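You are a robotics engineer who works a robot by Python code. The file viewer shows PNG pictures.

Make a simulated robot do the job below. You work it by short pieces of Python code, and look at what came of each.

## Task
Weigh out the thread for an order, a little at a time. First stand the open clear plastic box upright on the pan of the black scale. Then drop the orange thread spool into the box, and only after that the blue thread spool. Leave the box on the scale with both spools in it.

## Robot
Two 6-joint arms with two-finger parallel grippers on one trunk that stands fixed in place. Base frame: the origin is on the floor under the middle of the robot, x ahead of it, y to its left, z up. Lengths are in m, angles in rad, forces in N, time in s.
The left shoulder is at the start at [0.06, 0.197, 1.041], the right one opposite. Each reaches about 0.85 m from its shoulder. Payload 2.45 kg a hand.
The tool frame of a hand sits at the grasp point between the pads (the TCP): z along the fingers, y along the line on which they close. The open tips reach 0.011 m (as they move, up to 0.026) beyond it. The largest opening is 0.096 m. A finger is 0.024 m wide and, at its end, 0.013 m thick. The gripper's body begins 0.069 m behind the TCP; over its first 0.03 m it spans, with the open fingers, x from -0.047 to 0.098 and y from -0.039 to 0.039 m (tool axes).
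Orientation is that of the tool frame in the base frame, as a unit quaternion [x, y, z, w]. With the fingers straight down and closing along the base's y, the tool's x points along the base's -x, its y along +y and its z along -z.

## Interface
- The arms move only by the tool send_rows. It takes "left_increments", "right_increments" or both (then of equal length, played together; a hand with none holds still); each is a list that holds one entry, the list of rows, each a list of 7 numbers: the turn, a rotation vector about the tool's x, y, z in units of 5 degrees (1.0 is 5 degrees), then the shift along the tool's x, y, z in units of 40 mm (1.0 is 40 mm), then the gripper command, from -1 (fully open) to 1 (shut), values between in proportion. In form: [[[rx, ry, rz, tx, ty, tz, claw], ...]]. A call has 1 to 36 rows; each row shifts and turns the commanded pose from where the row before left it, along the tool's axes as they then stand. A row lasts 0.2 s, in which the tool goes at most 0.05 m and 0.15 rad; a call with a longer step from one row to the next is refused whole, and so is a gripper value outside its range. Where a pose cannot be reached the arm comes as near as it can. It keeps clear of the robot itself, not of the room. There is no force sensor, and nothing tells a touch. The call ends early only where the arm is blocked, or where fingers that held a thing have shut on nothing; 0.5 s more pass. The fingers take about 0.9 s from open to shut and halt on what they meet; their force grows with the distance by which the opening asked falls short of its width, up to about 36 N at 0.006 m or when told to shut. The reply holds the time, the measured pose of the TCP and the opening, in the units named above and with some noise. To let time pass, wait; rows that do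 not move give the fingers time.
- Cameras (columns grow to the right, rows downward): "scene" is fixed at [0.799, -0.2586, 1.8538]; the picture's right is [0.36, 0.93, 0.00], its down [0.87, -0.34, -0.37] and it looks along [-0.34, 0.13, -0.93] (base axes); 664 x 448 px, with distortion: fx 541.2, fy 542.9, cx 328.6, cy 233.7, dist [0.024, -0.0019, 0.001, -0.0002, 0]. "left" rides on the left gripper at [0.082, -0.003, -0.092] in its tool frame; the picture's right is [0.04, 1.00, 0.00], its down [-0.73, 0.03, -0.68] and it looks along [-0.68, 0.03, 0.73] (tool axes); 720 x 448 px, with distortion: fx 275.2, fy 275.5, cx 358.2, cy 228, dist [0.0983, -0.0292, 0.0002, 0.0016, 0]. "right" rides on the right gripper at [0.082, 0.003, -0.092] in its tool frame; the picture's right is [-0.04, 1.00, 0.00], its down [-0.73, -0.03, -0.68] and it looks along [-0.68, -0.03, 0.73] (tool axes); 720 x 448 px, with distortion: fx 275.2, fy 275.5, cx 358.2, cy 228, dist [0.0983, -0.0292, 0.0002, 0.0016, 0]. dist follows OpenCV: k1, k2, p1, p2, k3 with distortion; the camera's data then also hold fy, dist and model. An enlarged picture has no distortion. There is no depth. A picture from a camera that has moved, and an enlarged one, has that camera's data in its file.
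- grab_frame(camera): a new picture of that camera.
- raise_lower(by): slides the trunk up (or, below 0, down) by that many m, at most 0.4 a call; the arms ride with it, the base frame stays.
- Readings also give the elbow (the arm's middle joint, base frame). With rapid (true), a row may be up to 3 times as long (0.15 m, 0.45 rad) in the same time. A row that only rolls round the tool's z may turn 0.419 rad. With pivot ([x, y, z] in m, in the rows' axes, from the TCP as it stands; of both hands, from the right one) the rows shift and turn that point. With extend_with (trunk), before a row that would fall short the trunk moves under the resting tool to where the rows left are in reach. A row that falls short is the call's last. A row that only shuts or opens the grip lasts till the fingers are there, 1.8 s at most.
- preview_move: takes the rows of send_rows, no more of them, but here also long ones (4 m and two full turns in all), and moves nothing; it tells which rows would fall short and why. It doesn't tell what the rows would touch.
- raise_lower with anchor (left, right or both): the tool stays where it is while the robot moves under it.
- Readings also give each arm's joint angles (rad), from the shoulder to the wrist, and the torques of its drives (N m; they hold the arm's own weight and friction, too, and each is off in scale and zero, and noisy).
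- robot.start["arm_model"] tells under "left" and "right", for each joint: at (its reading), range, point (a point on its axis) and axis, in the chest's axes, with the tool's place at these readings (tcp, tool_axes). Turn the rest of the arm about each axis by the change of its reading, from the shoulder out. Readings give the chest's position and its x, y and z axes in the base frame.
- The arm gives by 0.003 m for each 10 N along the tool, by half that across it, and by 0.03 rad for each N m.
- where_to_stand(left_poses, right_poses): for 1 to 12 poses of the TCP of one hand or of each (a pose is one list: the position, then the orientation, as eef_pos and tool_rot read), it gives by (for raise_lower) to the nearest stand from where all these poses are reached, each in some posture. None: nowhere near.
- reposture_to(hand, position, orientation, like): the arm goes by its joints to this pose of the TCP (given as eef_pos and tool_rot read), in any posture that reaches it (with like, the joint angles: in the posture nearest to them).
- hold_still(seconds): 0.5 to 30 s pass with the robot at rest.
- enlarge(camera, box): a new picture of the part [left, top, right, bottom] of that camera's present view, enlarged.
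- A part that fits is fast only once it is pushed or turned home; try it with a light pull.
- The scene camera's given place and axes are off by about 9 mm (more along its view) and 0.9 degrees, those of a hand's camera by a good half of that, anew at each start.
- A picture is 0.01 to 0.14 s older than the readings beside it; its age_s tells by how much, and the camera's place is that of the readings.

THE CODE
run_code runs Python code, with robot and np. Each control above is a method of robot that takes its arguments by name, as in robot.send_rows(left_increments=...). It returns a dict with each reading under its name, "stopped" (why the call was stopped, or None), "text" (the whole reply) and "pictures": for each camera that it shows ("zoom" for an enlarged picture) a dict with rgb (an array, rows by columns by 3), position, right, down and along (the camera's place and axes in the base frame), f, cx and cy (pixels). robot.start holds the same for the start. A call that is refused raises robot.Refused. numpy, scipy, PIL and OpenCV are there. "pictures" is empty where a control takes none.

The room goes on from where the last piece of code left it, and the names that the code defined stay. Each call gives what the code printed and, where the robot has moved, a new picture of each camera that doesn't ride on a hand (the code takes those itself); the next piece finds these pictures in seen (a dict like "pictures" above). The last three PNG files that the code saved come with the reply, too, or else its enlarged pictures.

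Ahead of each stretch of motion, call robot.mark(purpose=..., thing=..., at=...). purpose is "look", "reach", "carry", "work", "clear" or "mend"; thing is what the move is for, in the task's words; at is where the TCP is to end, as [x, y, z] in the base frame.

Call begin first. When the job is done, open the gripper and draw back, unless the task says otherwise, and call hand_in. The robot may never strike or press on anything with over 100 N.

Request:
begin()

```text
The code runs in /workdir/runs/start0.
time_s: 0.0
left_eef_pos: [0.3709, -0.0102, 1.2529]
left_tool_rot: [0.001, 1.0, -0.001, 0.001]
left_grip_width: 0.0961
left_joint angles: [-0.836, 0.463, 0.0, 1.042, -0.244, 1.892, 0.787]
left_joint torques: [-3.44, -8.84, -0.7, -4.62, 0.08, 0.07, -0.15]
left_elbow: [0.1789, 0.1702, 1.3533]
right_eef_pos: [0.3188, -0.3015, 1.2692]
right_tool_rot: [0.0, 1.0, 0.0, 0.0]
right_grip_width: 0.0958
right_joint angles: [-0.216, -0.091, 0.0, 1.347, -0.367, 1.941, 0.093]
right_joint torques: [-2.11, -3.67, -0.05, -5.28, -0.03, 0.01, 0.01]
right_elbow: [0.0682, -0.3146, 1.3568]
trunk travel left (down, up): [-0.516, 0.074]
chest position: [0.0005, 0.0006, 1.0386]
chest axes: [[1.0, -0.0002, -0.0004], [0.0002, 1.0, 0.0], [0.0004, 0.0, 1.0]]
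at 0 s; pictures: scene
```

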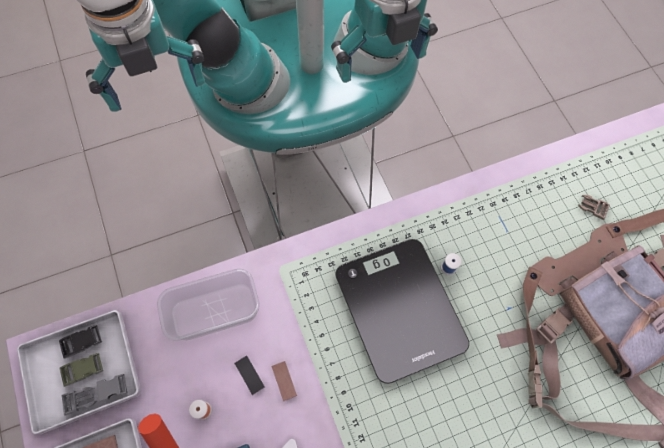

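```python
from PIL import Image
print(robot.start.keys())
print(robot.start['arm_model'])
def save(p,n,s=1):
    im=Image.fromarray(np.asarray(p['rgb']).astype('uint8'))
    if s!=1: im=im.resize((int(im.width*s),int(im.height*s)),Image.LANCZOS)
    im.save(n)
sc=robot.grab_frame(camera='scene')['pictures']['scene']
print({k:v for k,v in sc.items() if k!='rgb'})
save(sc,'scene.png',2)
L=robot.grab_frame(camera='left')['pictures']['left'];save(L,'l.png',1.5)
R=robot.grab_frame(camera='right')['pictures']['right'];save(R,'r.png',1.5)
print({k:v for k,v in L.items() if k!='rgb'})
print({k:v for k,v in R.items() if k!='rgb'})
```

```text
dict_keys(['stopped', 'text', 'time_s', 'left_eef_pos', 'left_tool_rot', 'left_grip_width', 'left_joint angles', 'left_joint torques', 'left_elbow', 'right_eef_pos', 'right_tool_rot', 'right_grip_width', 'right_joint angles', 'right_joint torques', 'right_elbow', 'trunk travel left (down, up)', 'chest position', 'chest axes', 'pictures', 'arm_model'])
{'left': {'at': [-0.83584, 0.46216, 0.0, 1.04196, -0.24417, 1.89106, 0.78732], 'range': [[-2.25147, 2.25147], [-1.46608, 2.05949], [0.0, 0.0], [0.03491, 2.56563], [-2.86234, 2.86234], [-2.00713, 2.00713], [-3.00197, 3.00197]], 'point': [[0.0597, 0.143, -0.147], [0.0596, 0.1972, 0.0015], [0.0896, 0.1968, 0.0974], [0.1809, 0.1684, 0.3142], [0.2404, 0.1208, 0.3758], [0.3701, -0.0097, 0.4372], [0.3702, -0.0098, 0.3672]], 'axis': [[-0.0003, 0.3429, 0.9394], [0.742, 0.6298, -0.2297], [0.0, 0.0, 0.0], [0.742, 0.6298, -0.2297], [-0.6689, 0.6726, -0.3166], [0.7091, 0.7051, -0.0003], [-0.001, 0.0015, 1.0]], 'slides': [False, False, False, False, False, False, False], 'tcp': [0.3703, -0.01, 0.2156], 'tool_axes': [[-1.0, 0.0008, -0.001], [0.0008, 1.0, -0.0015], [0.001, -0.0015, -1.0]]}, 'right': {'at': [-0.21729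, -0.09163, 0.0, 1.3467, -0.36722, 1.94098, 0.0925], 'range': [[-2.25147, 2.25147], [-1.46608, 2.05949], [0.0, 0.0], [0.03491, 2.56563], [-2.86234, 2.86234], [-2.00713, 2.00713], [-3.00197, 3.00197]], 'point': [[0.0597, -0.1429, -0.147], [0.0596, -0.1972, 0.0015], [0.0506, -0.2333, 0.0948], [0.0641, -0.3116, 0.3181], [0.1381, -0.3176, 0.382], [0.3181, -0.3009, 0.4523], [0.3181, -0.3009, 0.3823]], 'axis': [[0.0003, 0.3429, -0.9394], [-0.2156, 0.9173, 0.3347], [0.0, 0.0, 0.0], [-0.2156, 0.9173, 0.3347], [0.9281, 0.086, 0.3622], [-0.0923, 0.9957, 0.0001], [0.0004, 0.0001, -1.0]], 'slides': [False, False, False, False, False, False, False], 'tcp': [0.3181, -0.3009, 0.2307], 'tool_axes': [[-1.0, 0.0001, -0.0004], [0.0001, 1.0, 0.0001], [0.0004, 0.0001, -1.0]]}}
{'position': array([ 0.799 , -0.2586,  1.8538]), 'right': array([0.3605, 0.9328, 0.    ]), 'down': array([ 0.8675, -0.3353, -0.3674]), 'along': array([-0.3427,  0.1324, -0.9301]), 'f': 541.2, 'cx': 328.6, 'cy': 233.7, 'fy': 542.9, 'dist': array([ 0.024 , -0.0019,  0.001 , -0.0002,  0.    ]), 'model': 'radial', 'age_s': 0.032}
{'position': array([ 0.2912, -0.0126,  1.3439]), 'right': array([-3.880e-02,  9.992e-01, -8.000e-04]), 'down': array([0.7338, 0.029 , 0.6788]), 'along': array([ 0.6783,  0.0258, -0.7343]), 'f': 275.2, 'cx': 358.2, 'cy': 228.0, 'fy': 275.5, 'dist': array([ 0.0983, -0.0292,  0.0002,  0.0016,  0.    ]), 'model': 'radial', 'age_s': 0.051}
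{'position': array([ 0.2367, -0.298 ,  1.3602]), 'right': array([ 3.990e-02,  9.992e-01, -1.000e-04]), 'down': array([ 0.734 , -0.0293,  0.6785]), 'along': array([ 0.678 , -0.0272, -0.7346]), 'f': 275.2, 'cx': 358.2, 'cy': 228.0, 'fy': 275.5, 'dist': array([ 0.0983, -0.0292,  0.0002,  0.0016,  0.    ]), 'model': 'radial', 'age_s': 0.047}
at 0 s; pictures: scene.png, l.png, r.png
```

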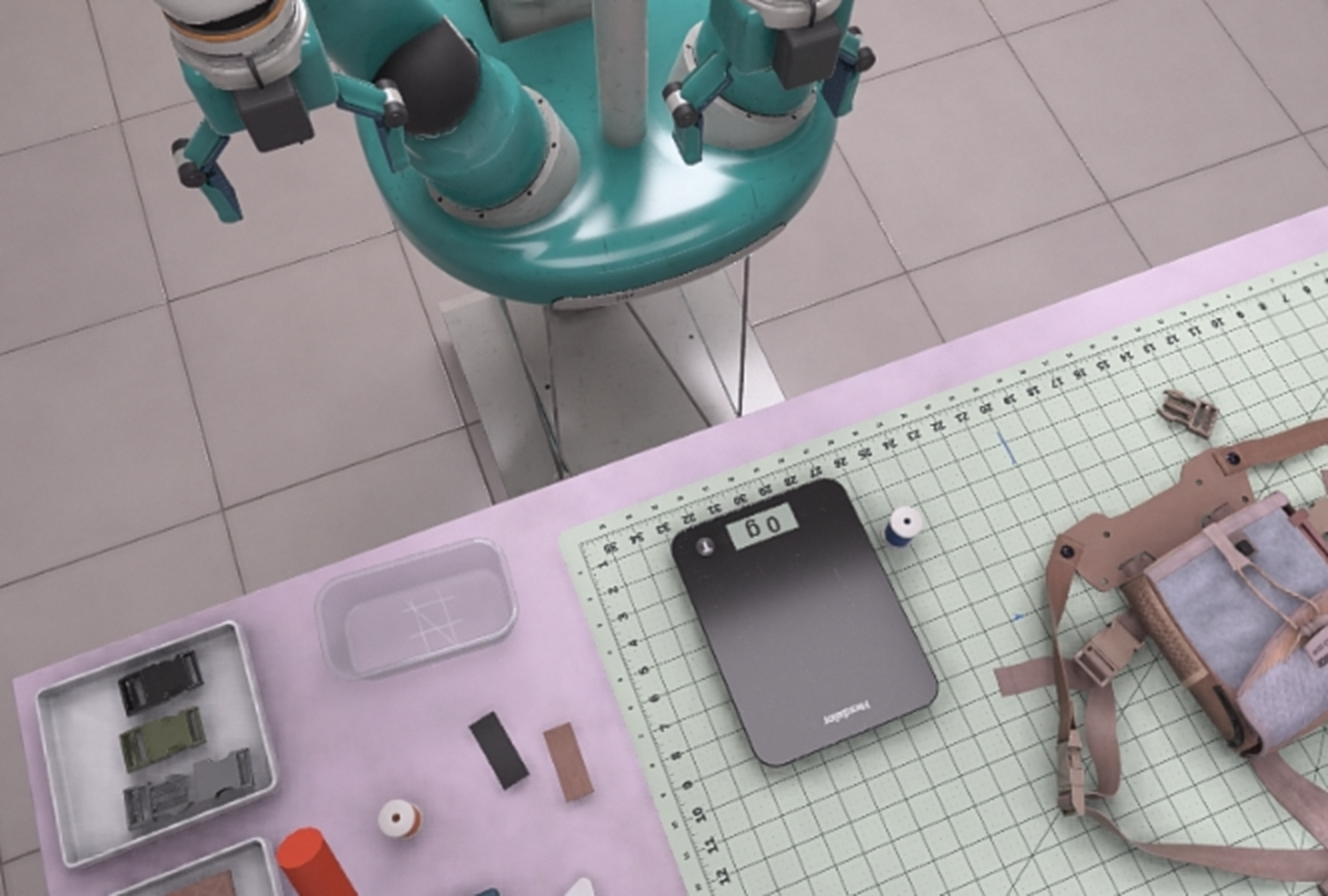

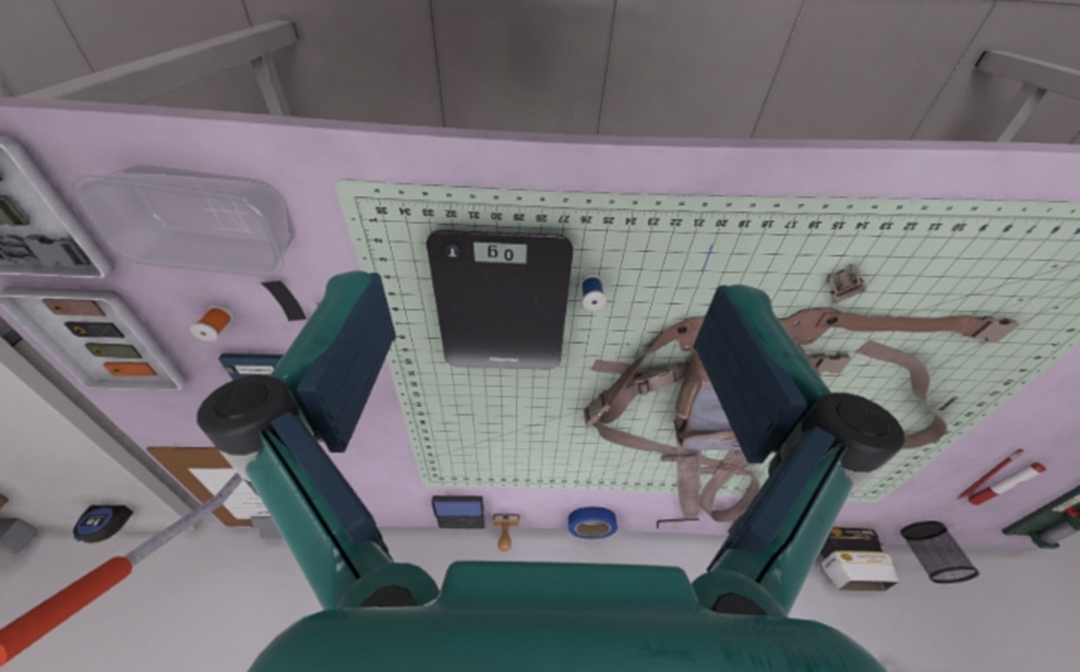

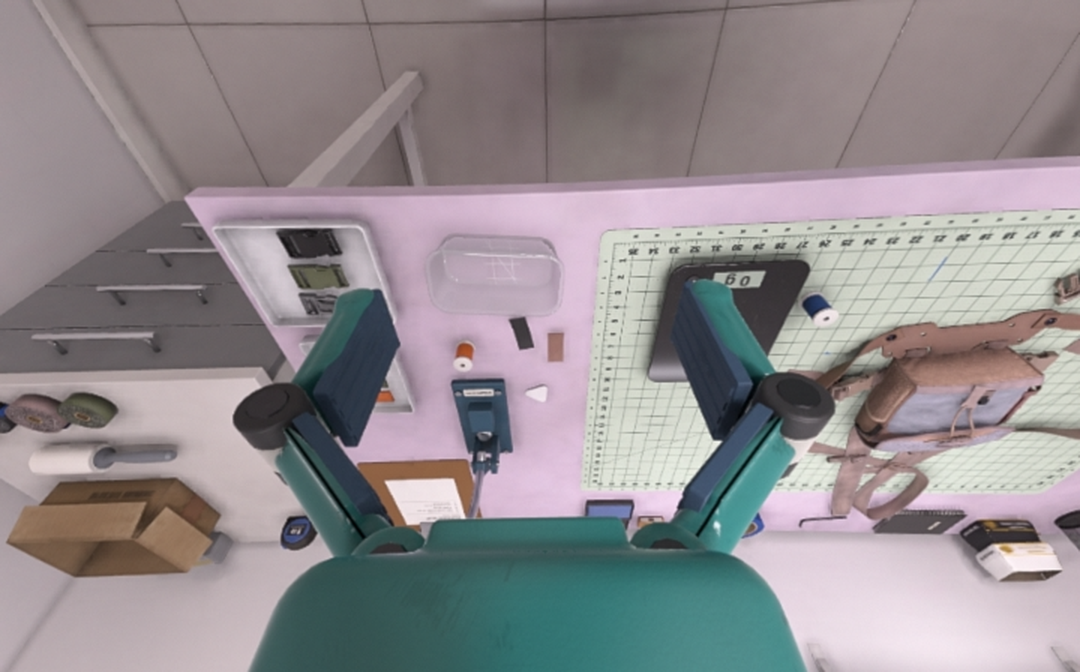

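```python
import cv2
from scipy.spatial.transform import Rotation as Rot
def ray(p,u,v):
    K=np.array([[p['f'],0,p['cx']],[0,p.get('fy',p['f']),p['cy']],[0,0,1.]])
    d=np.array(p.get('dist',np.zeros(5)),float)
    x,y=cv2.undistortPointsIter(np.array([[[u,v]]],float),K,d,None,None,(3,100,1e-9))[0,0]
    r=np.array(p['along'])+x*np.array(p['right'])+y*np.array(p['down'])
    return np.array(p['position']),r/np.linalg.norm(r)
def onz(p,u,v,z):
    o,r=ray(p,u,v);return o+r*(z-o[2])/r[2]
def tri(*obs):
    A=np.zeros((3,3));b=np.zeros(3);rs=[]
    for p,u,v in obs:
        o,r=ray(p,u,v);M=np.eye(3)-np.outer(r,r);A+=M;b+=M@o;rs.append((o,M))
    X=np.linalg.solve(A,b)
    return X,[round(float(np.linalg.norm(M@(X-o))),4) for o,M in rs]
def proj(p,X):
    X=np.atleast_2d(X)-np.array(p['position'])
    c=np.stack([X@p['right'],X@p['down'],X@p['along']],1)
    K=np.array([[p['f'],0,p['cx']],[0,p.get('fy',p['f']),p['cy']],[0,0,1.]])
    return cv2.projectPoints(c,np.zeros(3),np.zeros(3),K,np.array(p.get('dist',np.zeros(5)),float))[0][:,0]
np.set_printoptions(precision=4,suppress=True)
def zoom(cam,box,n):
    z=robot.enlarge(camera=cam,box=box)['pictures']['zoom'];save(z,n);return z
zs1=zoom('scene',[130,250,310,448],'a.png')
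zr1=zoom('right',[260,140,410,290],'b.png')
zl1=zoom('left',[30,90,230,250],'c.png')
print(zs1['rgb'].shape,{k:v for k,v in zs1.items() if k!='rgb'})
```

```text
(447, 664, 3) {'position': array([ 0.799 , -0.2586,  1.8538]), 'right': array([0.3605, 0.9328, 0.    ]), 'down': array([ 0.8675, -0.3353, -0.3674]), 'along': array([-0.3427,  0.1324, -0.9301]), 'f': 1231.2, 'cx': 578.1, 'cy': -36.8, 'age_s': 0.032}
at 0 s; pictures: a.png, b.png, c.png
```

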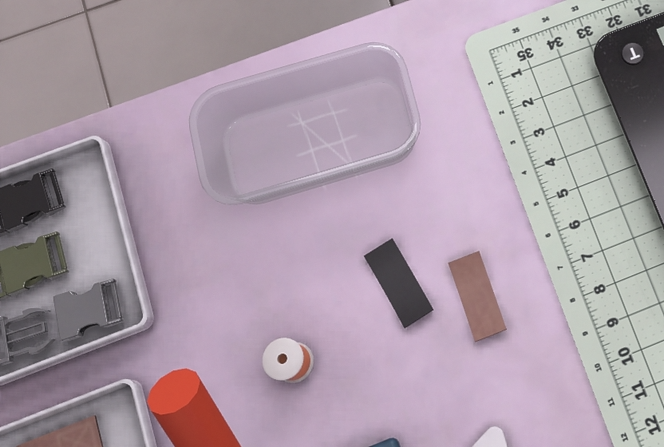

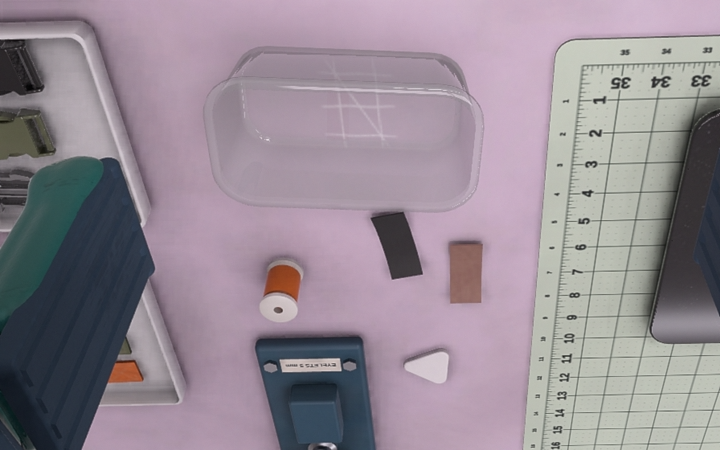

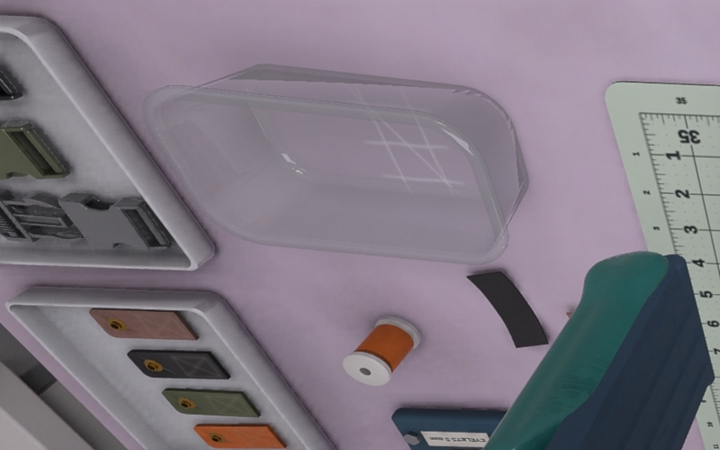

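```python
zs2=zoom('scene',[320,225,500,395],'a.png')
zr2=zoom('right',[420,140,580,270],'b.png')
zl2=zoom('left',[270,130,430,260],'c.png')
print(tri((zs1,282,358.5),(zr1,278,310),(zl1,364,371)))
```

```text
(array([ 0.6698, -0.4278,  0.9355]), [0.0062, 0.0021, 0.0043])
at 0 s; pictures: a.png, b.png, c.png
```

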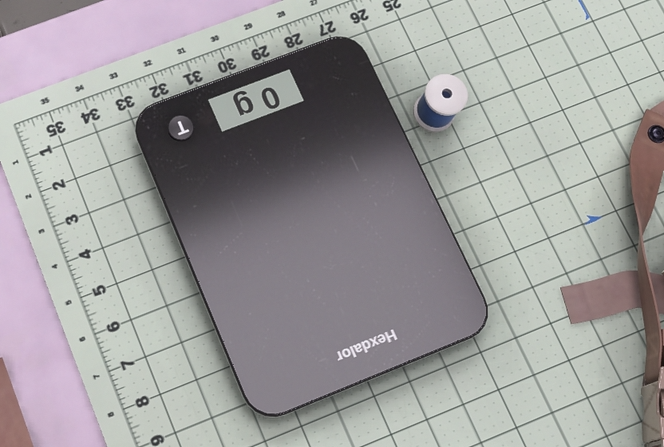

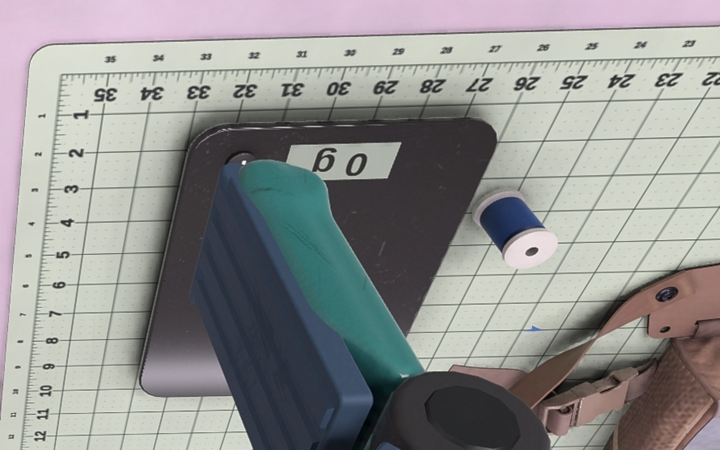

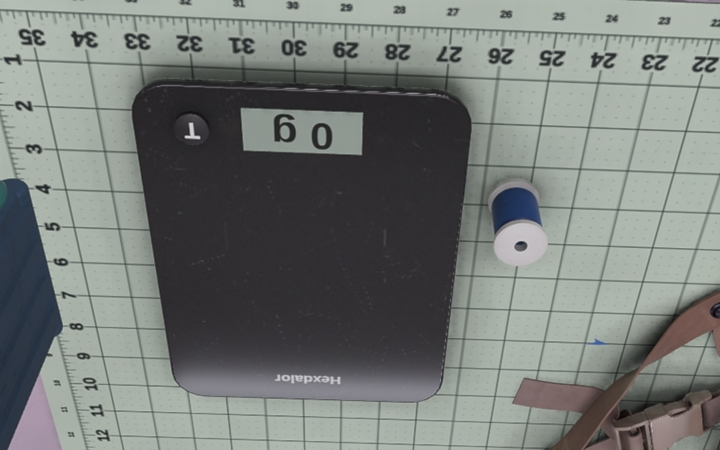

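```python
from scipy.optimize import least_squares
camof={}
for z in (zs1,zs2,sc): camof[id(z)]=0
for z in (zr1,zr2,R): camof[id(z)]=1
for z in (zl1,zl2,L): camof[id(z)]=2
P={
'orange':[(zs1,282,358.5),(zr1,278,310),(zl1,364,371)],
'blue':[(zs2,447,93),(zr2,531.5,251.5),(zl2,521,246)],
'd1':[(zs2,208,98),(zl2,241,108),(zr2,290,145)],
'd2':[(zs2,290,69),(zl2,363,112),(zr2,402,142)],
'd3':[(zs2,303,100),(zl2,362,155),(zr2,388,179)],
'd4':[(zs2,221.5,131),(zl2,243,150)],
'arrow':[(zs2,600,218),(zr2,543,329),(zl2,606,343)],
'grid':[(zs2,15,123),(zr2,61,73),(zs1,490,48),(zr1,583,65),(zl1,640,113)],
'b1':[(zs1,364,255),(zr1,371,215),(zl1,467,277)],
'b2':[(zs1,392,238),(zr1,403,211),(zl1,500,271)],
'b3':[(zs1,433,311),(zr1,423,274),(zl1,548,343)],
'b4':[(zs1,405,328),(zr1,392,279),(zl1,516,347)],
'n1':[(zs1,448,262),(zr1,450,241)],
'n2':[(zs1,479,251),(zr1,482,241)],
'n3':[(zs1,506,330),(zr1,481,303)],
'n4':[(zs1,476,341),(zr1,450,303)],
's1':[(zs2,561,287),(zl2,524,378)],
's2':[(zs2,571,324),(zl2,513,403)],
'T':[(zs2,181,128),(zl2,192,131)],
'logo':[(zs2,367,346),(zl2,308,379)],
}
for k,o in P.items(): print(k,*tri(*o))
def adj(p,d):
    q=dict(p);Rm=Rot.from_rotvec(d[3:]).as_matrix()
    q['position']=np.array(p['position'])+d[:3]
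    for k in('right','down','along'): q[k]=Rm@np.array(p[k])
    return q
keys=list(P)
x0=np.concatenate([np.zeros(18)]+[tri(*P[k])[0] for k in keys])
sig=np.array([.006]*3+[.010]*3+([.003]*3+[.006]*3)*2)
def res(x):
    r=list(x[:18]/sig)
    for i,k in enumerate(keys):
        for p,u,v in P[k]:
            c=camof[id(p)]
            r+=list((proj(adj(p,x[6*c:6*c+6]),x[18+3*i:21+3*i])[0]-[u,v])/1.0)
    return np.array(r)
s=least_squares(res,x0)
D=s.x[:18].reshape(3,6);print(D,np.std(s.fun[18:]))
for i,k in enumerate(keys): print(k,s.x[18+3*i:21+3*i])
A=lambda p:adj(p,D[camof[id(p)]])
```

```text
orange [ 0.6698 -0.4278  0.9355] [0.0062, 0.0021, 0.0043]
blue [0.5943 0.0605 0.9416] [0.0042, 0.0085, 0.0078]
d1 [ 0.533  -0.0844  0.9177] [0.0052, 0.008, 0.0064]
d2 [ 0.5335 -0.0237  0.9174] [0.0046, 0.0076, 0.007]
d3 [ 0.5576 -0.0241  0.918 ] [0.0048, 0.008, 0.0068]
d4 [ 0.5553 -0.0821  0.9168] [0.0055, 0.0055]
arrow [0.7022 0.1336 0.897 ] [0.0035, 0.0084, 0.0075]
grid [ 0.4948 -0.2131  0.902 ] [0.0041, 0.0025, 0.0045, 0.0028, 0.0097]
b1 [ 0.6146 -0.3557  0.8975] [0.0065, 0.001, 0.0055]
b2 [ 0.61   -0.332   0.8978] [0.0062, 0.0016, 0.0055]
b3 [ 0.6723 -0.3204  0.8978] [0.0058, 0.0016, 0.0053]
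b4 [ 0.6764 -0.3442  0.8983] [0.0054, 0.0013, 0.005]
n1 [ 0.6397 -0.3009  0.9004] [0.0022, 0.0022]
n2 [ 0.6404 -0.2768  0.9005] [0.0016, 0.0016]
n3 [ 0.7025 -0.2774  0.9031] [0.0014, 0.0014]
n4 [ 0.7019 -0.3012  0.9027] [0.001, 0.001]
s1 [0.7317 0.0893 0.8999] [0.0036, 0.0036]
s2 [0.756  0.0848 0.8992] [0.0041, 0.0041]
T [ 0.5442 -0.1071  0.9183] [0.0059, 0.0059]
logo [ 0.7223 -0.0509  0.9152] [0.0043, 0.0043]
[[ 0.0028  0.0005 -0.004   0.0064 -0.0125 -0.0071]
 [-0.0047  0.0008  0.0053  0.0006  0.0011  0.0057]
 [ 0.004  -0.001  -0.0042  0.0025 -0.0009  0.0016]] 0.42862015041788487
orange [ 0.6795 -0.4264  0.9266]
blue [0.6052 0.0703 0.9293]
d1 [ 0.5427 -0.0775  0.9044]
d2 [ 0.5431 -0.0155  0.9039]
d3 [ 0.5677 -0.0158  0.9049]
d4 [ 0.5675 -0.0778  0.904 ]
arrow [0.7152 0.1453 0.8842]
grid [ 0.5042 -0.2073  0.8853]
b1 [ 0.6245 -0.3536  0.8865]
b2 [ 0.6199 -0.3296  0.8866]
b3 [ 0.683  -0.3177  0.8874]
b4 [ 0.687  -0.3419  0.8881]
n1 [ 0.6526 -0.2954  0.8841]
n2 [ 0.6535 -0.2707  0.8841]
n3 [ 0.7164 -0.2714  0.8888]
n4 [ 0.7156 -0.2957  0.8887]
s1 [0.7479 0.0965 0.886 ]
s2 [0.7724 0.0917 0.8857]
T [ 0.556 -0.103  0.906]
logo [ 0.7367 -0.0465  0.9036]
at 0 s; pictures: none, as the robot has not moved
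```

```python
def rect(p,z,x0,x1,y0,y1,res=0.0005):
    xs=np.arange(x0,x1,res);ys=np.arange(y0,y1,res)
    X,Y=np.meshgrid(xs,ys,indexing='ij')
    uv=proj(p,np.stack([X.ravel(),Y.ravel(),np.full(X.size,z)],1)).reshape(*X.shape,2).astype('float32')
    return cv2.remap(np.asarray(p['rgb']).astype('uint8'),uv[...,0],uv[...,1],cv2.INTER_CUBIC)
zs3=zoom('scene',[440,130,640,300],'a.png')
zr3=zoom('right',[540,130,720,250],'b.png')
zl3=zoom('left',[410,120,590,240],'c.png')
camof[id(zs3)]=0;camof[id(zr3)]=1;camof[id(zl3)]=2
for z,n in((zs3,'a.png'),(zr3,'b.png'),(zl3,'c.png')): save(z,n,2)
```

```text
at 0 s; pictures: a.png, b.png, c.png
```

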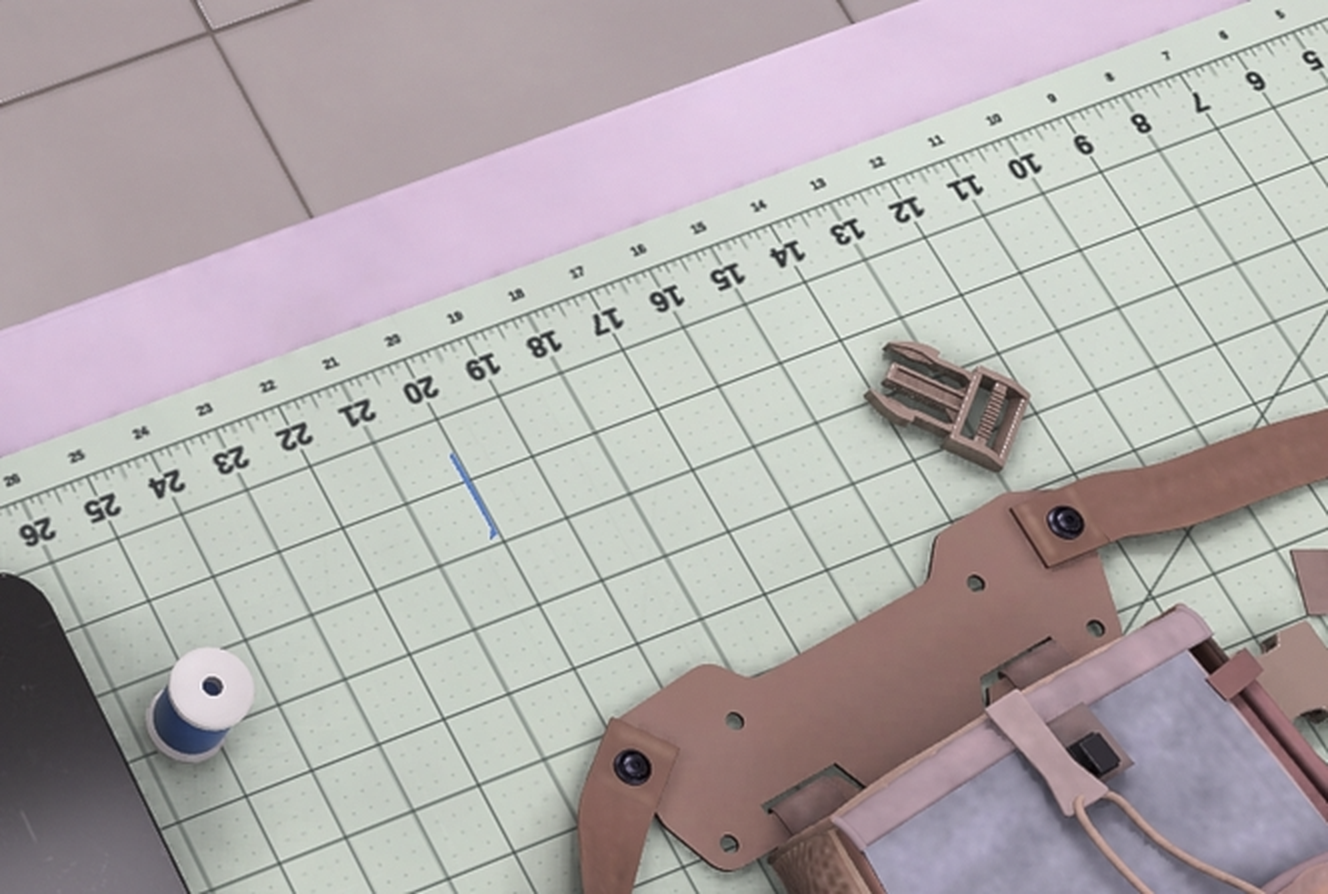

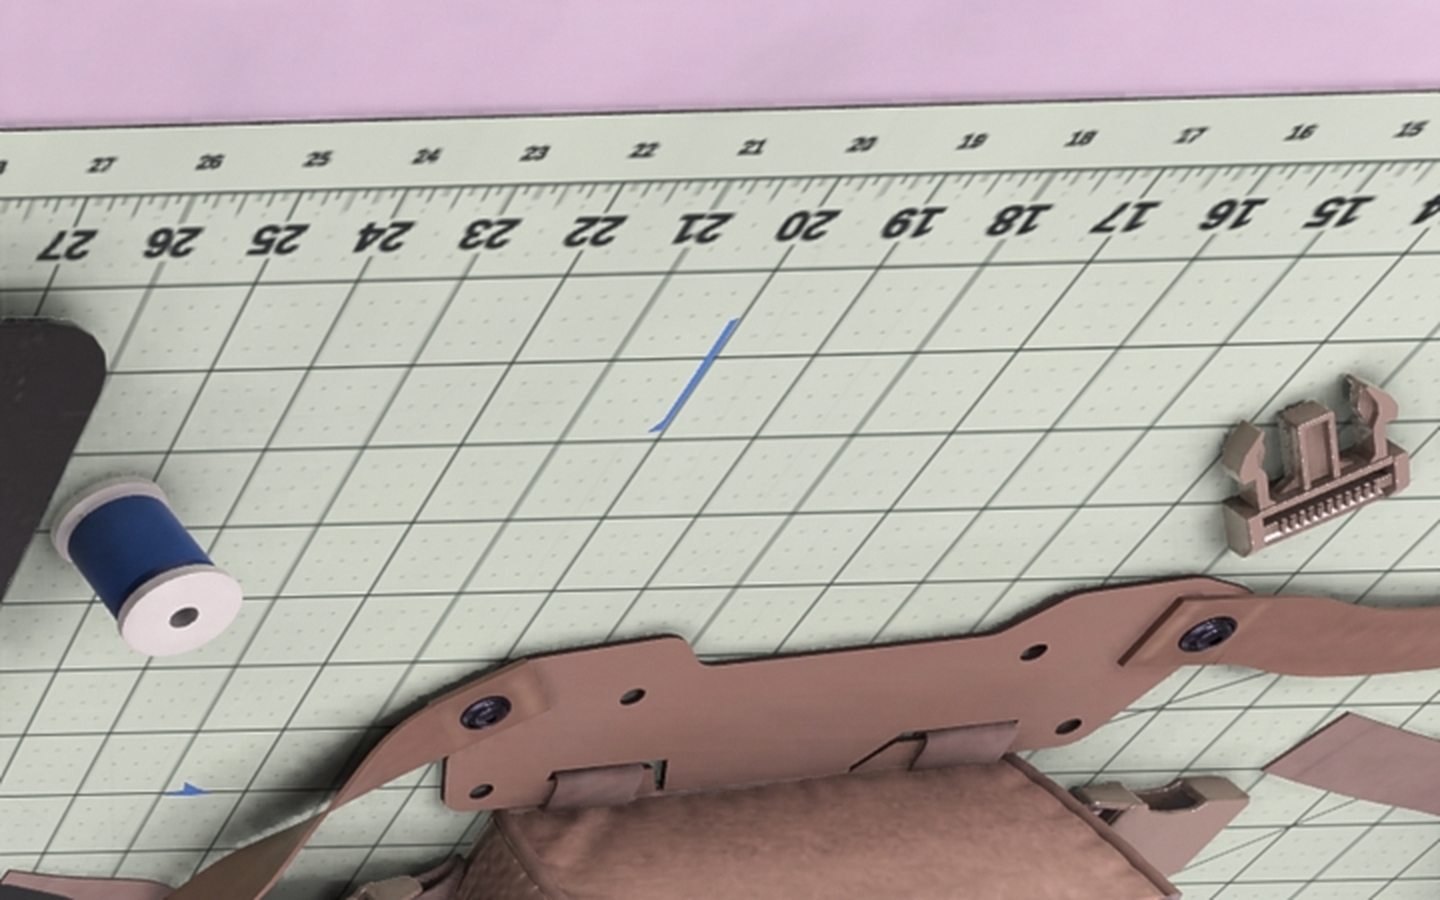

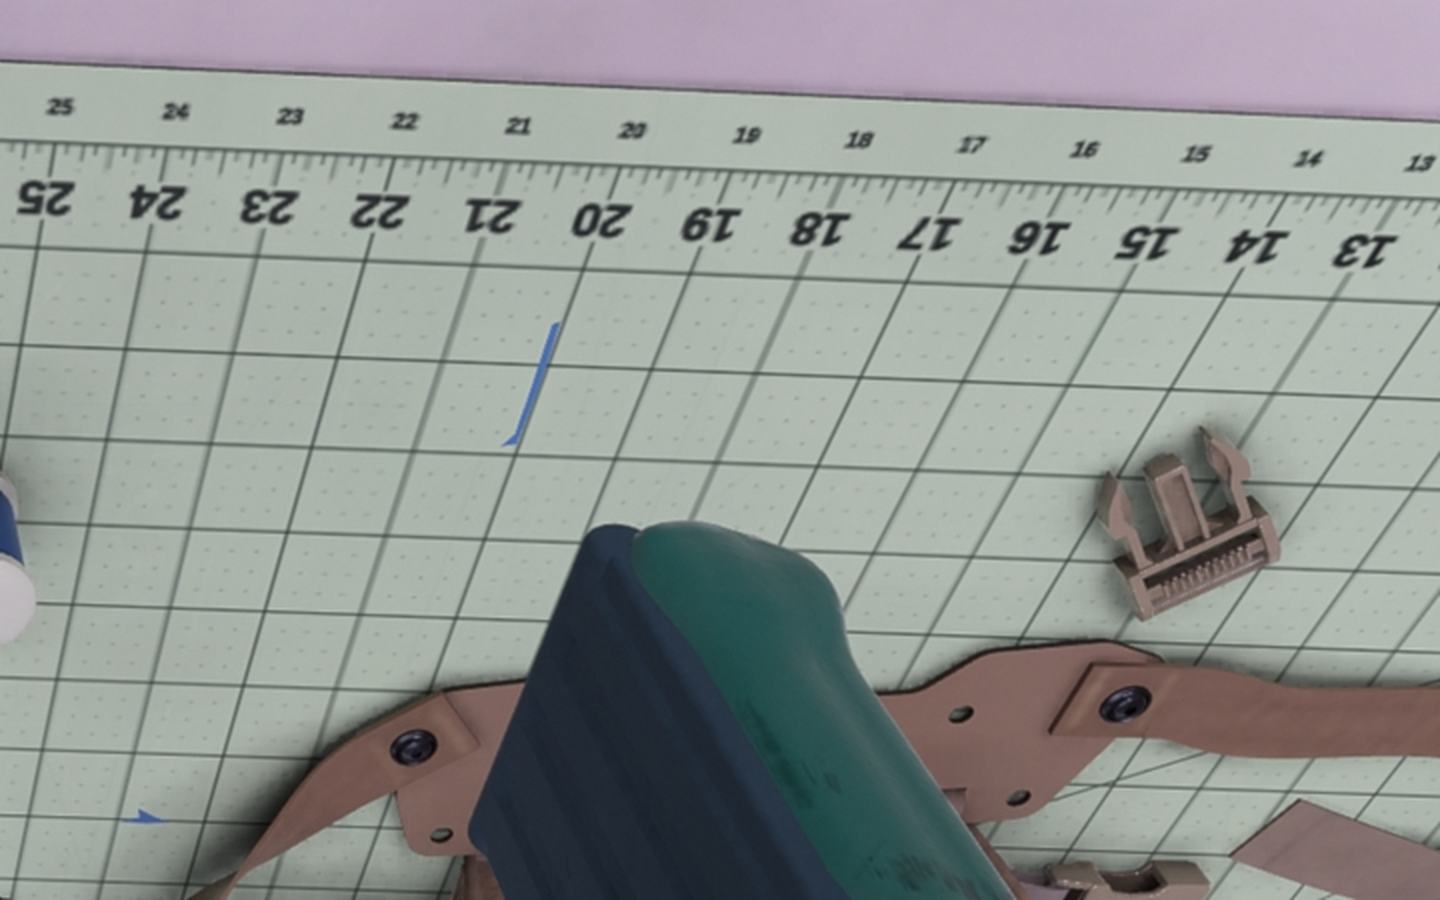

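```python
lab=[(zs3,25,77,456),(zs3,20,393,340),(zs3,16,639,250),(zs3,15,698,228),(zs3,13,818,184),(zs3,10,994,120),(zs3,5,1280,14),
(zr3,27,102,165),(zr3,25,317,159),(zr3,20,862,144),(zr3,16,1301,132),(zr3,15,1411,129),
(zl3,25,60,107),(zl3,20,632,130),(zl3,16,1085,149),(zl3,15,1197,154),(zl3,13,1420,163)]
lab=[(p,n,u/2-.25,v/2-.25) for p,n,u,v in lab]+[(zs2,35,45,101),(zs2,30,215,39),(zr2,35,110,60),(zr2,30,350,53),(zr2,25,592,46),(zl2,28,400,10),(zl2,25,559,17),(zl1,35,681,101),(zr1,35,625,53),(zs1,35,516,30)]
P['snap1']=[(zs3,316,382.5),(zr3,242.5,356),(zl3,206.5,373.5)]
P['snap2']=[(zs3,533,260.5),(zr3,604,317),(zl3,562.5,352)]
keys=list(P)
def fit(pitch_sig):
    x0=np.concatenate([np.zeros(18),[0.49,-0.19,0.886,0,0.0254]]+[tri(*P[k])[0] for k in keys])
    def res(x):
        r=list(x[:18]/sig);m=x[18:23]
        r.append((m[4]-0.0254)/pitch_sig)
        for p,n,u,v in lab:
            c=camof[id(p)]
            X=m[:3]+(35-n)*m[4]*np.array([np.sin(m[3]),np.cos(m[3]),0])
            r+=list((proj(adj(p,x[6*c:6*c+6]),X)[0]-[u,v])/0.7)
        for i,k in enumerate(keys):
            X=x[23+3*i:26+3*i]
            if k in('grid','arrow'): r.append((X[2]-m[2])/0.0003)
            if k[0] in 'bn' and len(k)==2: r.append((X[2]-m[2])/0.002)
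            for p,u,v in P[k]:
                c=camof[id(p)]
                r+=list((proj(adj(p,x[6*c:6*c+6]),X)[0]-[u,v])/0.7)
        return np.array(r)
    s=least_squares(res,x0,x_scale=0.01)
    print(s.x[:18].reshape(3,6),s.cost,s.x[18:22],s.x[22])
    return s
s=fit(1.0)
s=fit(0.00002)
D=s.x[:18].reshape(3,6)
for i,k in enumerate(keys): print(k,s.x[23+3*i:26+3*i])
```

```text
[[ 0.004   0.0009 -0.0077  0.0068 -0.0067 -0.0079]
 [-0.0048  0.      0.0061  0.0035  0.0016  0.0071]
 [ 0.0038 -0.0003 -0.0042  0.0005 -0.0015 -0.0002]] 41.556892424823204 [ 0.4945 -0.1811  0.8895  0.0032] 0.025907077949828078
[[-0.0032  0.0034 -0.0157  0.0057 -0.005  -0.0077]
 [-0.0033  0.0024  0.0069  0.0033  0.0009  0.0067]
 [ 0.0042 -0.0033 -0.003   0.0002 -0.0022 -0.0005]] 44.63712063988499 [ 0.4913 -0.1811  0.8995  0.0034] 0.025404868783609622
orange [ 0.6697 -0.4199  0.9395]
blue [0.5974 0.0644 0.9423]
d1 [ 0.5364 -0.0796  0.9179]
d2 [ 0.5368 -0.0191  0.9176]
d3 [ 0.5608 -0.0195  0.9185]
d4 [ 0.5606 -0.0799  0.9176]
arrow [0.7041 0.1368 0.8993]
grid [ 0.4987 -0.2062  0.8994]
b1 [ 0.616  -0.3489  0.9004]
b2 [ 0.6116 -0.3255  0.9005]
b3 [ 0.673  -0.3139  0.9012]
b4 [ 0.6769 -0.3375  0.9019]
n1 [ 0.6433 -0.2922  0.8984]
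n2 [ 0.6442 -0.2681  0.8984]
n3 [ 0.7057 -0.2687  0.9022]
n4 [ 0.7049 -0.2925  0.9021]
s1 [0.7364 0.0893 0.8999]
s2 [0.7603 0.0847 0.8997]
T [ 0.5493 -0.1044  0.9195]
logo [ 0.7256 -0.0498  0.917 ]
snap1 [0.6677 0.1976 0.9063]
snap2 [0.6448 0.3852 0.9064]
at 0 s; pictures: none, as the robot has not moved
```

```python
rimpts=[(zs1,[(191,130),(197,103),(215,87),(280,66),(340,49),(372,43),(398,55),(411,85),(420,120),(412,144),(390,158),(320,181),(240,203),(212,196),(198,170)]),
(zr1,[(205,110),(212,88),(235,78),(300,79),(380,84),(450,89),(475,101),(484,125),(480,170),(468,199),(440,211),(350,209),(260,205),(228,194),(212,170)]),
(zl1,[(144,107),(152,91),(175,85),(250,92),(350,102),(440,113),(475,127),(492,160),(508,230),(502,254),(478,263),(400,257),(260,243),(225,229),(190,190)])]
def sdrr(q,a,b,r):
    d=np.abs(q)-[a-r,b-r];return np.linalg.norm(np.maximum(d,0))+min(max(d),0)-r
def fitrim(rimpts,x0,Af):
    def res(x):
        c,s_=np.cos(x[3]),np.sin(x[3]);out=[]
        for p,pts in rimpts:
            for u,v in pts:
                q=onz(Af(p),u,v,x[2])[:2]-x[:2]
                out.append(sdrr(np.array([c*q[0]+s_*q[1],-s_*q[0]+c*q[1]]),*x[4:]))
        return np.array(out)
    s=least_squares(res,x0,x_scale=.01);print(s.x,np.degrees(s.x[3]),np.std(s.fun));return s.x
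box=fitrim(rimpts,[0.53,-0.36,0.96,0,0.045,0.08,0.02],A)
zs4=zoom('scene',[100,380,260,448],'a.png');camof[id(zs4)]=0
zl4=zoom('left',[0,290,220,448],'b.png');camof[id(zl4)]=2
zr4=zoom('right',[260,230,400,360],'c.png');camof[id(zr4)]=1
```

```text
[ 0.5186 -0.3533  0.9533 -0.0737  0.0458  0.0817  0.0261] -4.224652201193918 0.0016607967550059375
at 0 s; pictures: a.png, b.png, c.png
```

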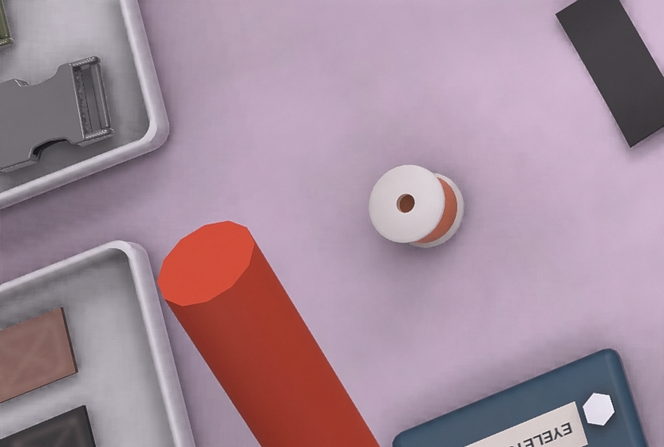

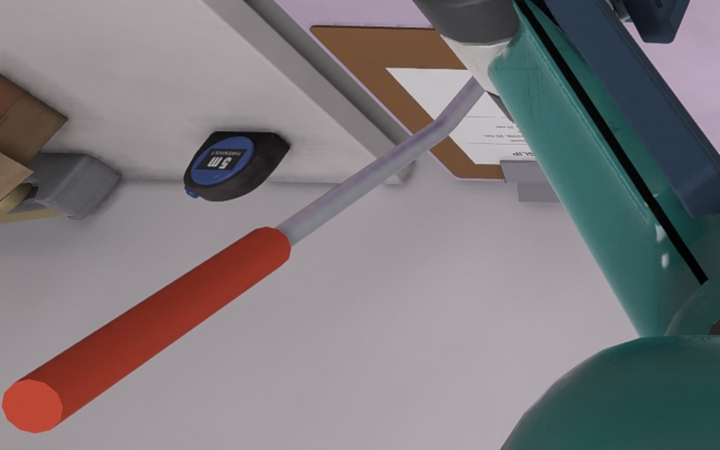

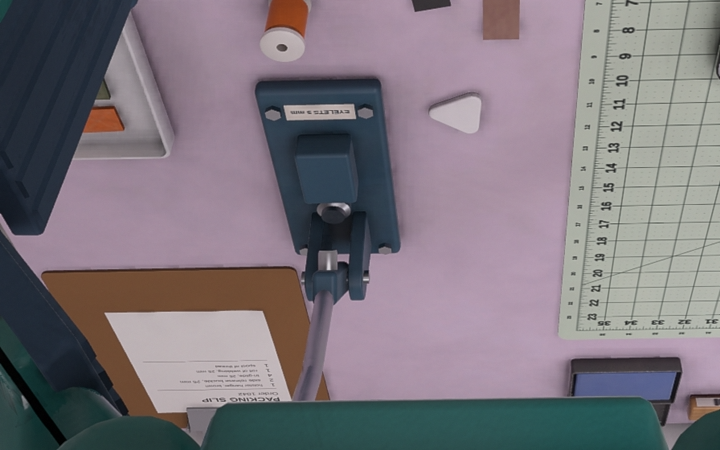

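```python
print('tip',tri((A(zs4),205,263),(A(zl4),33,405)))
def ony(p,u,v,y):
    o,r=ray(p,u,v);return o+r*(y-o[1])/r[1]
for uv in [(33,405),(275,245),(440,128),(480,82)]: print(ony(A(zl4),*uv,-0.412))
for uv in [(255,82),(380,80),(402,250),(296,250)]: print('pressbase',onz(A(zr4),*uv,0.91))
for uv in [(325,170),(333,212),(330,280)]: print('press',ony(A(zr4),*uv,-0.412))
print('orange dia',np.linalg.norm(onz(A(zs4),369,204,.9395)-onz(A(zs4),444,204,.9395)))
print('blue dia',np.linalg.norm(onz(A(zl2),494,245,.942)-onz(A(zl2),548,245,.942)))
print('scale')
for uv in [(137,130),(150,103),(335,37),(362,52),(487,310),(475,337),(285,415),(250,402)]: print(onz(A(zs2),*uv,.918))
print('box bottom')
for uv in [(226,128),(240,108),(375,72),(398,88),(410,140),(240,195)]: print(onz(A(zs1),*uv,.9))
print('tray', onz(A(zs1),103,138,.92),onz(A(zs1),153,322,.92))
```

```text
tip (array([ 0.7095, -0.4114,  1.2553]), [0.0003, 0.0003])
[ 0.7097 -0.412   1.2553]
[ 0.7749 -0.412   1.1695]
[ 0.8459 -0.412   1.0669]
[ 0.8595 -0.412   1.0243]
pressbase [ 0.7337 -0.4524  0.91  ]
pressbase [ 0.7348 -0.3652  0.91  ]
pressbase [ 0.9475 -0.3653  0.91  ]
pressbase [ 0.9441 -0.4546  0.91  ]
press [ 0.8138 -0.412   0.9263]
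press [ 0.8644 -0.412   0.9282]
press [ 0.8822 -0.412   0.9762]
orange dia 0.028312476436688466
blue dia 0.028025163615591146
scale
[ 0.5393 -0.1325  0.918 ]
[ 0.5248 -0.1172  0.918 ]
[0.5271 0.0194 0.918 ]
[0.5439 0.032  0.918 ]
[0.7333 0.0317 0.918 ]
[0.7458 0.0167 0.918 ]
[ 0.7454 -0.1156  0.918 ]
[ 0.7302 -0.1328  0.918 ]
box bottom
[ 0.4842 -0.4187  0.9   ]
[ 0.4727 -0.4042  0.9   ]
[ 0.4835 -0.2971  0.9   ]
[ 0.5025 -0.2844  0.9   ]
[ 0.5454 -0.289   0.9   ]
[ 0.5384 -0.4229  0.9   ]
tray [ 0.4643 -0.5037  0.92  ] [ 0.6091 -0.5023  0.92  ]
at 0 s; pictures: none, as the robot has not moved
```

```python
zs5=zoom('scene',[150,260,270,345],'a.png');camof[id(zs5)]=0;save(zs5,'a.png',2)
zr5=zoom('right',[272,148,388,220],'b.png');camof[id(zr5)]=1;save(zr5,'b.png',2)
zl5=zoom('left',[45,100,200,195],'c.png');camof[id(zl5)]=2;save(zl5,'c.png',2)
AM=robot.start['arm_model'];chest=np.array(robot.start['chest position'])
def fk(h,q):
    m=AM[h];Rm=np.eye(3);t=np.zeros(3);pts=[]
    for i in range(7):
        p=np.array(m['point'][i]);a=np.array(m['axis'][i]);pts.append(Rm@p+t+chest)
        Ri=Rot.from_rotvec(a*(q[i]-m['at'][i])).as_matrix()
        t=t+Rm@(p-Ri@p);Rm=Rm@Ri
    return Rm@np.array(m['tcp'])+t+chest,Rm@np.array(m['tool_axes']).T,np.array(pts)
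def ik(h,p,Rm,q0=None):
    m=AM[h];q0=np.array(m['at'] if q0 is None else q0);rg=np.array(m['range']);rg[2]=[-1e-3,1e-3]
    def r(q):
        a,b,_=fk(h,q);return np.r_[a-p,0.2*Rot.from_matrix(b@Rm.T).as_rotvec()]
    s=least_squares(r,q0,bounds=(rg[:,0],rg[:,1]));return s.x,np.linalg.norm(s.fun)
R0=np.diag([-1.,1,-1])
def ori(yaw=0,lean=0,leandir=0):
    # yaw about vertical, then fingers lean toward heading leandir (deg)
    ax=np.array([np.sin(np.radians(leandir)),-np.cos(np.radians(leandir)),0])
    return Rot.from_rotvec(ax*np.radians(lean)).as_matrix()@Rot.from_euler('z',yaw,degrees=True).as_matrix()@R0
for h,p,o in [('right',[.478,-.35,.945],ori(86,8,-4)),('right',[.615,-.05,.965],ori(90,8,0)),('right',[.615,-.05,1.01],ori(90,8,0)),('right',[.67,-.42,.93],ori(0,25,0)),('right',[.655,-.08,.96],ori(0,25,0)),('right',[.597,.064,.945],ori(0,25,0)),('left',[.597,.064,.945],ori(0,25,0)),('left',[.655,-.02,.96],ori(0,25,0))]:
    q,e=ik(h,np.array(p),o);pts=fk(h,q)[2];print(h,p,o[:,2],q,round(e,4),'\n   elbow',pts[3],pts[4],'wrist',pts[5])
```

```text
right [0.478, -0.35, 0.945] [ 0.1388 -0.0097 -0.9903] [ 0.2514  0.3426  0.      1.8403 -0.4475  0.7763 -1.4837] 0.0 
   elbow [ 0.2013 -0.3346  1.3127] [ 0.2934 -0.3489  1.2826] wrist [ 0.4473 -0.3478  1.1644]
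right [0.615, -0.05, 0.965] [ 0.1392  0.     -0.9903] [-0.3431  0.9034  0.      1.1249 -0.417   1.1308 -1.0694] 0.0 
   elbow [ 0.3284 -0.168   1.2415] [ 0.4203 -0.1343  1.2448] wrist [ 0.5842 -0.0499  1.1844]
right [0.615, -0.05, 1.01] [ 0.1392  0.     -0.9903] [-0.369   0.8793  0.      1.0211 -0.3957  1.2579 -1.1002] 0.0 
   elbow [ 0.3217 -0.1654  1.2497] [ 0.413  -0.1336  1.2656] wrist [ 0.5842 -0.0499  1.2294]
right [0.67, -0.42, 0.93] [ 0.4226  0.     -0.9063] [ 0.3333  0.7914  0.      1.0722 -0.2277  0.7594 -0.2878] 0.0 
   elbow [ 0.3086 -0.3494  1.208 ] [ 0.4009 -0.3821  1.2042] wrist [ 0.5764 -0.42    1.1309]
right [0.655, -0.08, 0.96] [ 0.4226  0.     -0.9063] [-0.2924  0.8134  0.      1.354  -0.6716  0.7393  0.6664] 0.0 
   elbow [ 0.3163 -0.1941  1.2585] [ 0.4077 -0.1608  1.2473] wrist [ 0.5614 -0.08    1.1609]
right [0.597, 0.064, 0.945] [ 0.4226  0.     -0.9063] [-0.5651  0.9239  0.      1.3761 -0.7657  0.7823  1.0275] 0.0 
   elbow [ 0.3037 -0.1109  1.2561] [ 0.3812 -0.0531  1.2406] wrist [0.5034 0.064  1.1459]
left [0.597, 0.064, 0.945] [ 0.4226  0.     -0.9063] [-0.3501  0.7115  0.      1.6465 -0.835   0.6301  0.9244] 0.0 
   elbow [0.2906 0.1977 1.2855] [0.3748 0.1552 1.2588] wrist [0.5034 0.064  1.1458]
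left [0.655, -0.02, 0.96] [ 0.4226  0.     -0.9063] [-0.4561  0.9754  0.      1.1489 -0.6618  0.8583  0.78  ] 0.0 
   elbow [0.3267 0.1292 1.2338] [0.4133 0.0833 1.2317] wrist [ 0.5614 -0.02    1.1608]
at 0 s; pictures: a.png, b.png, c.png
```

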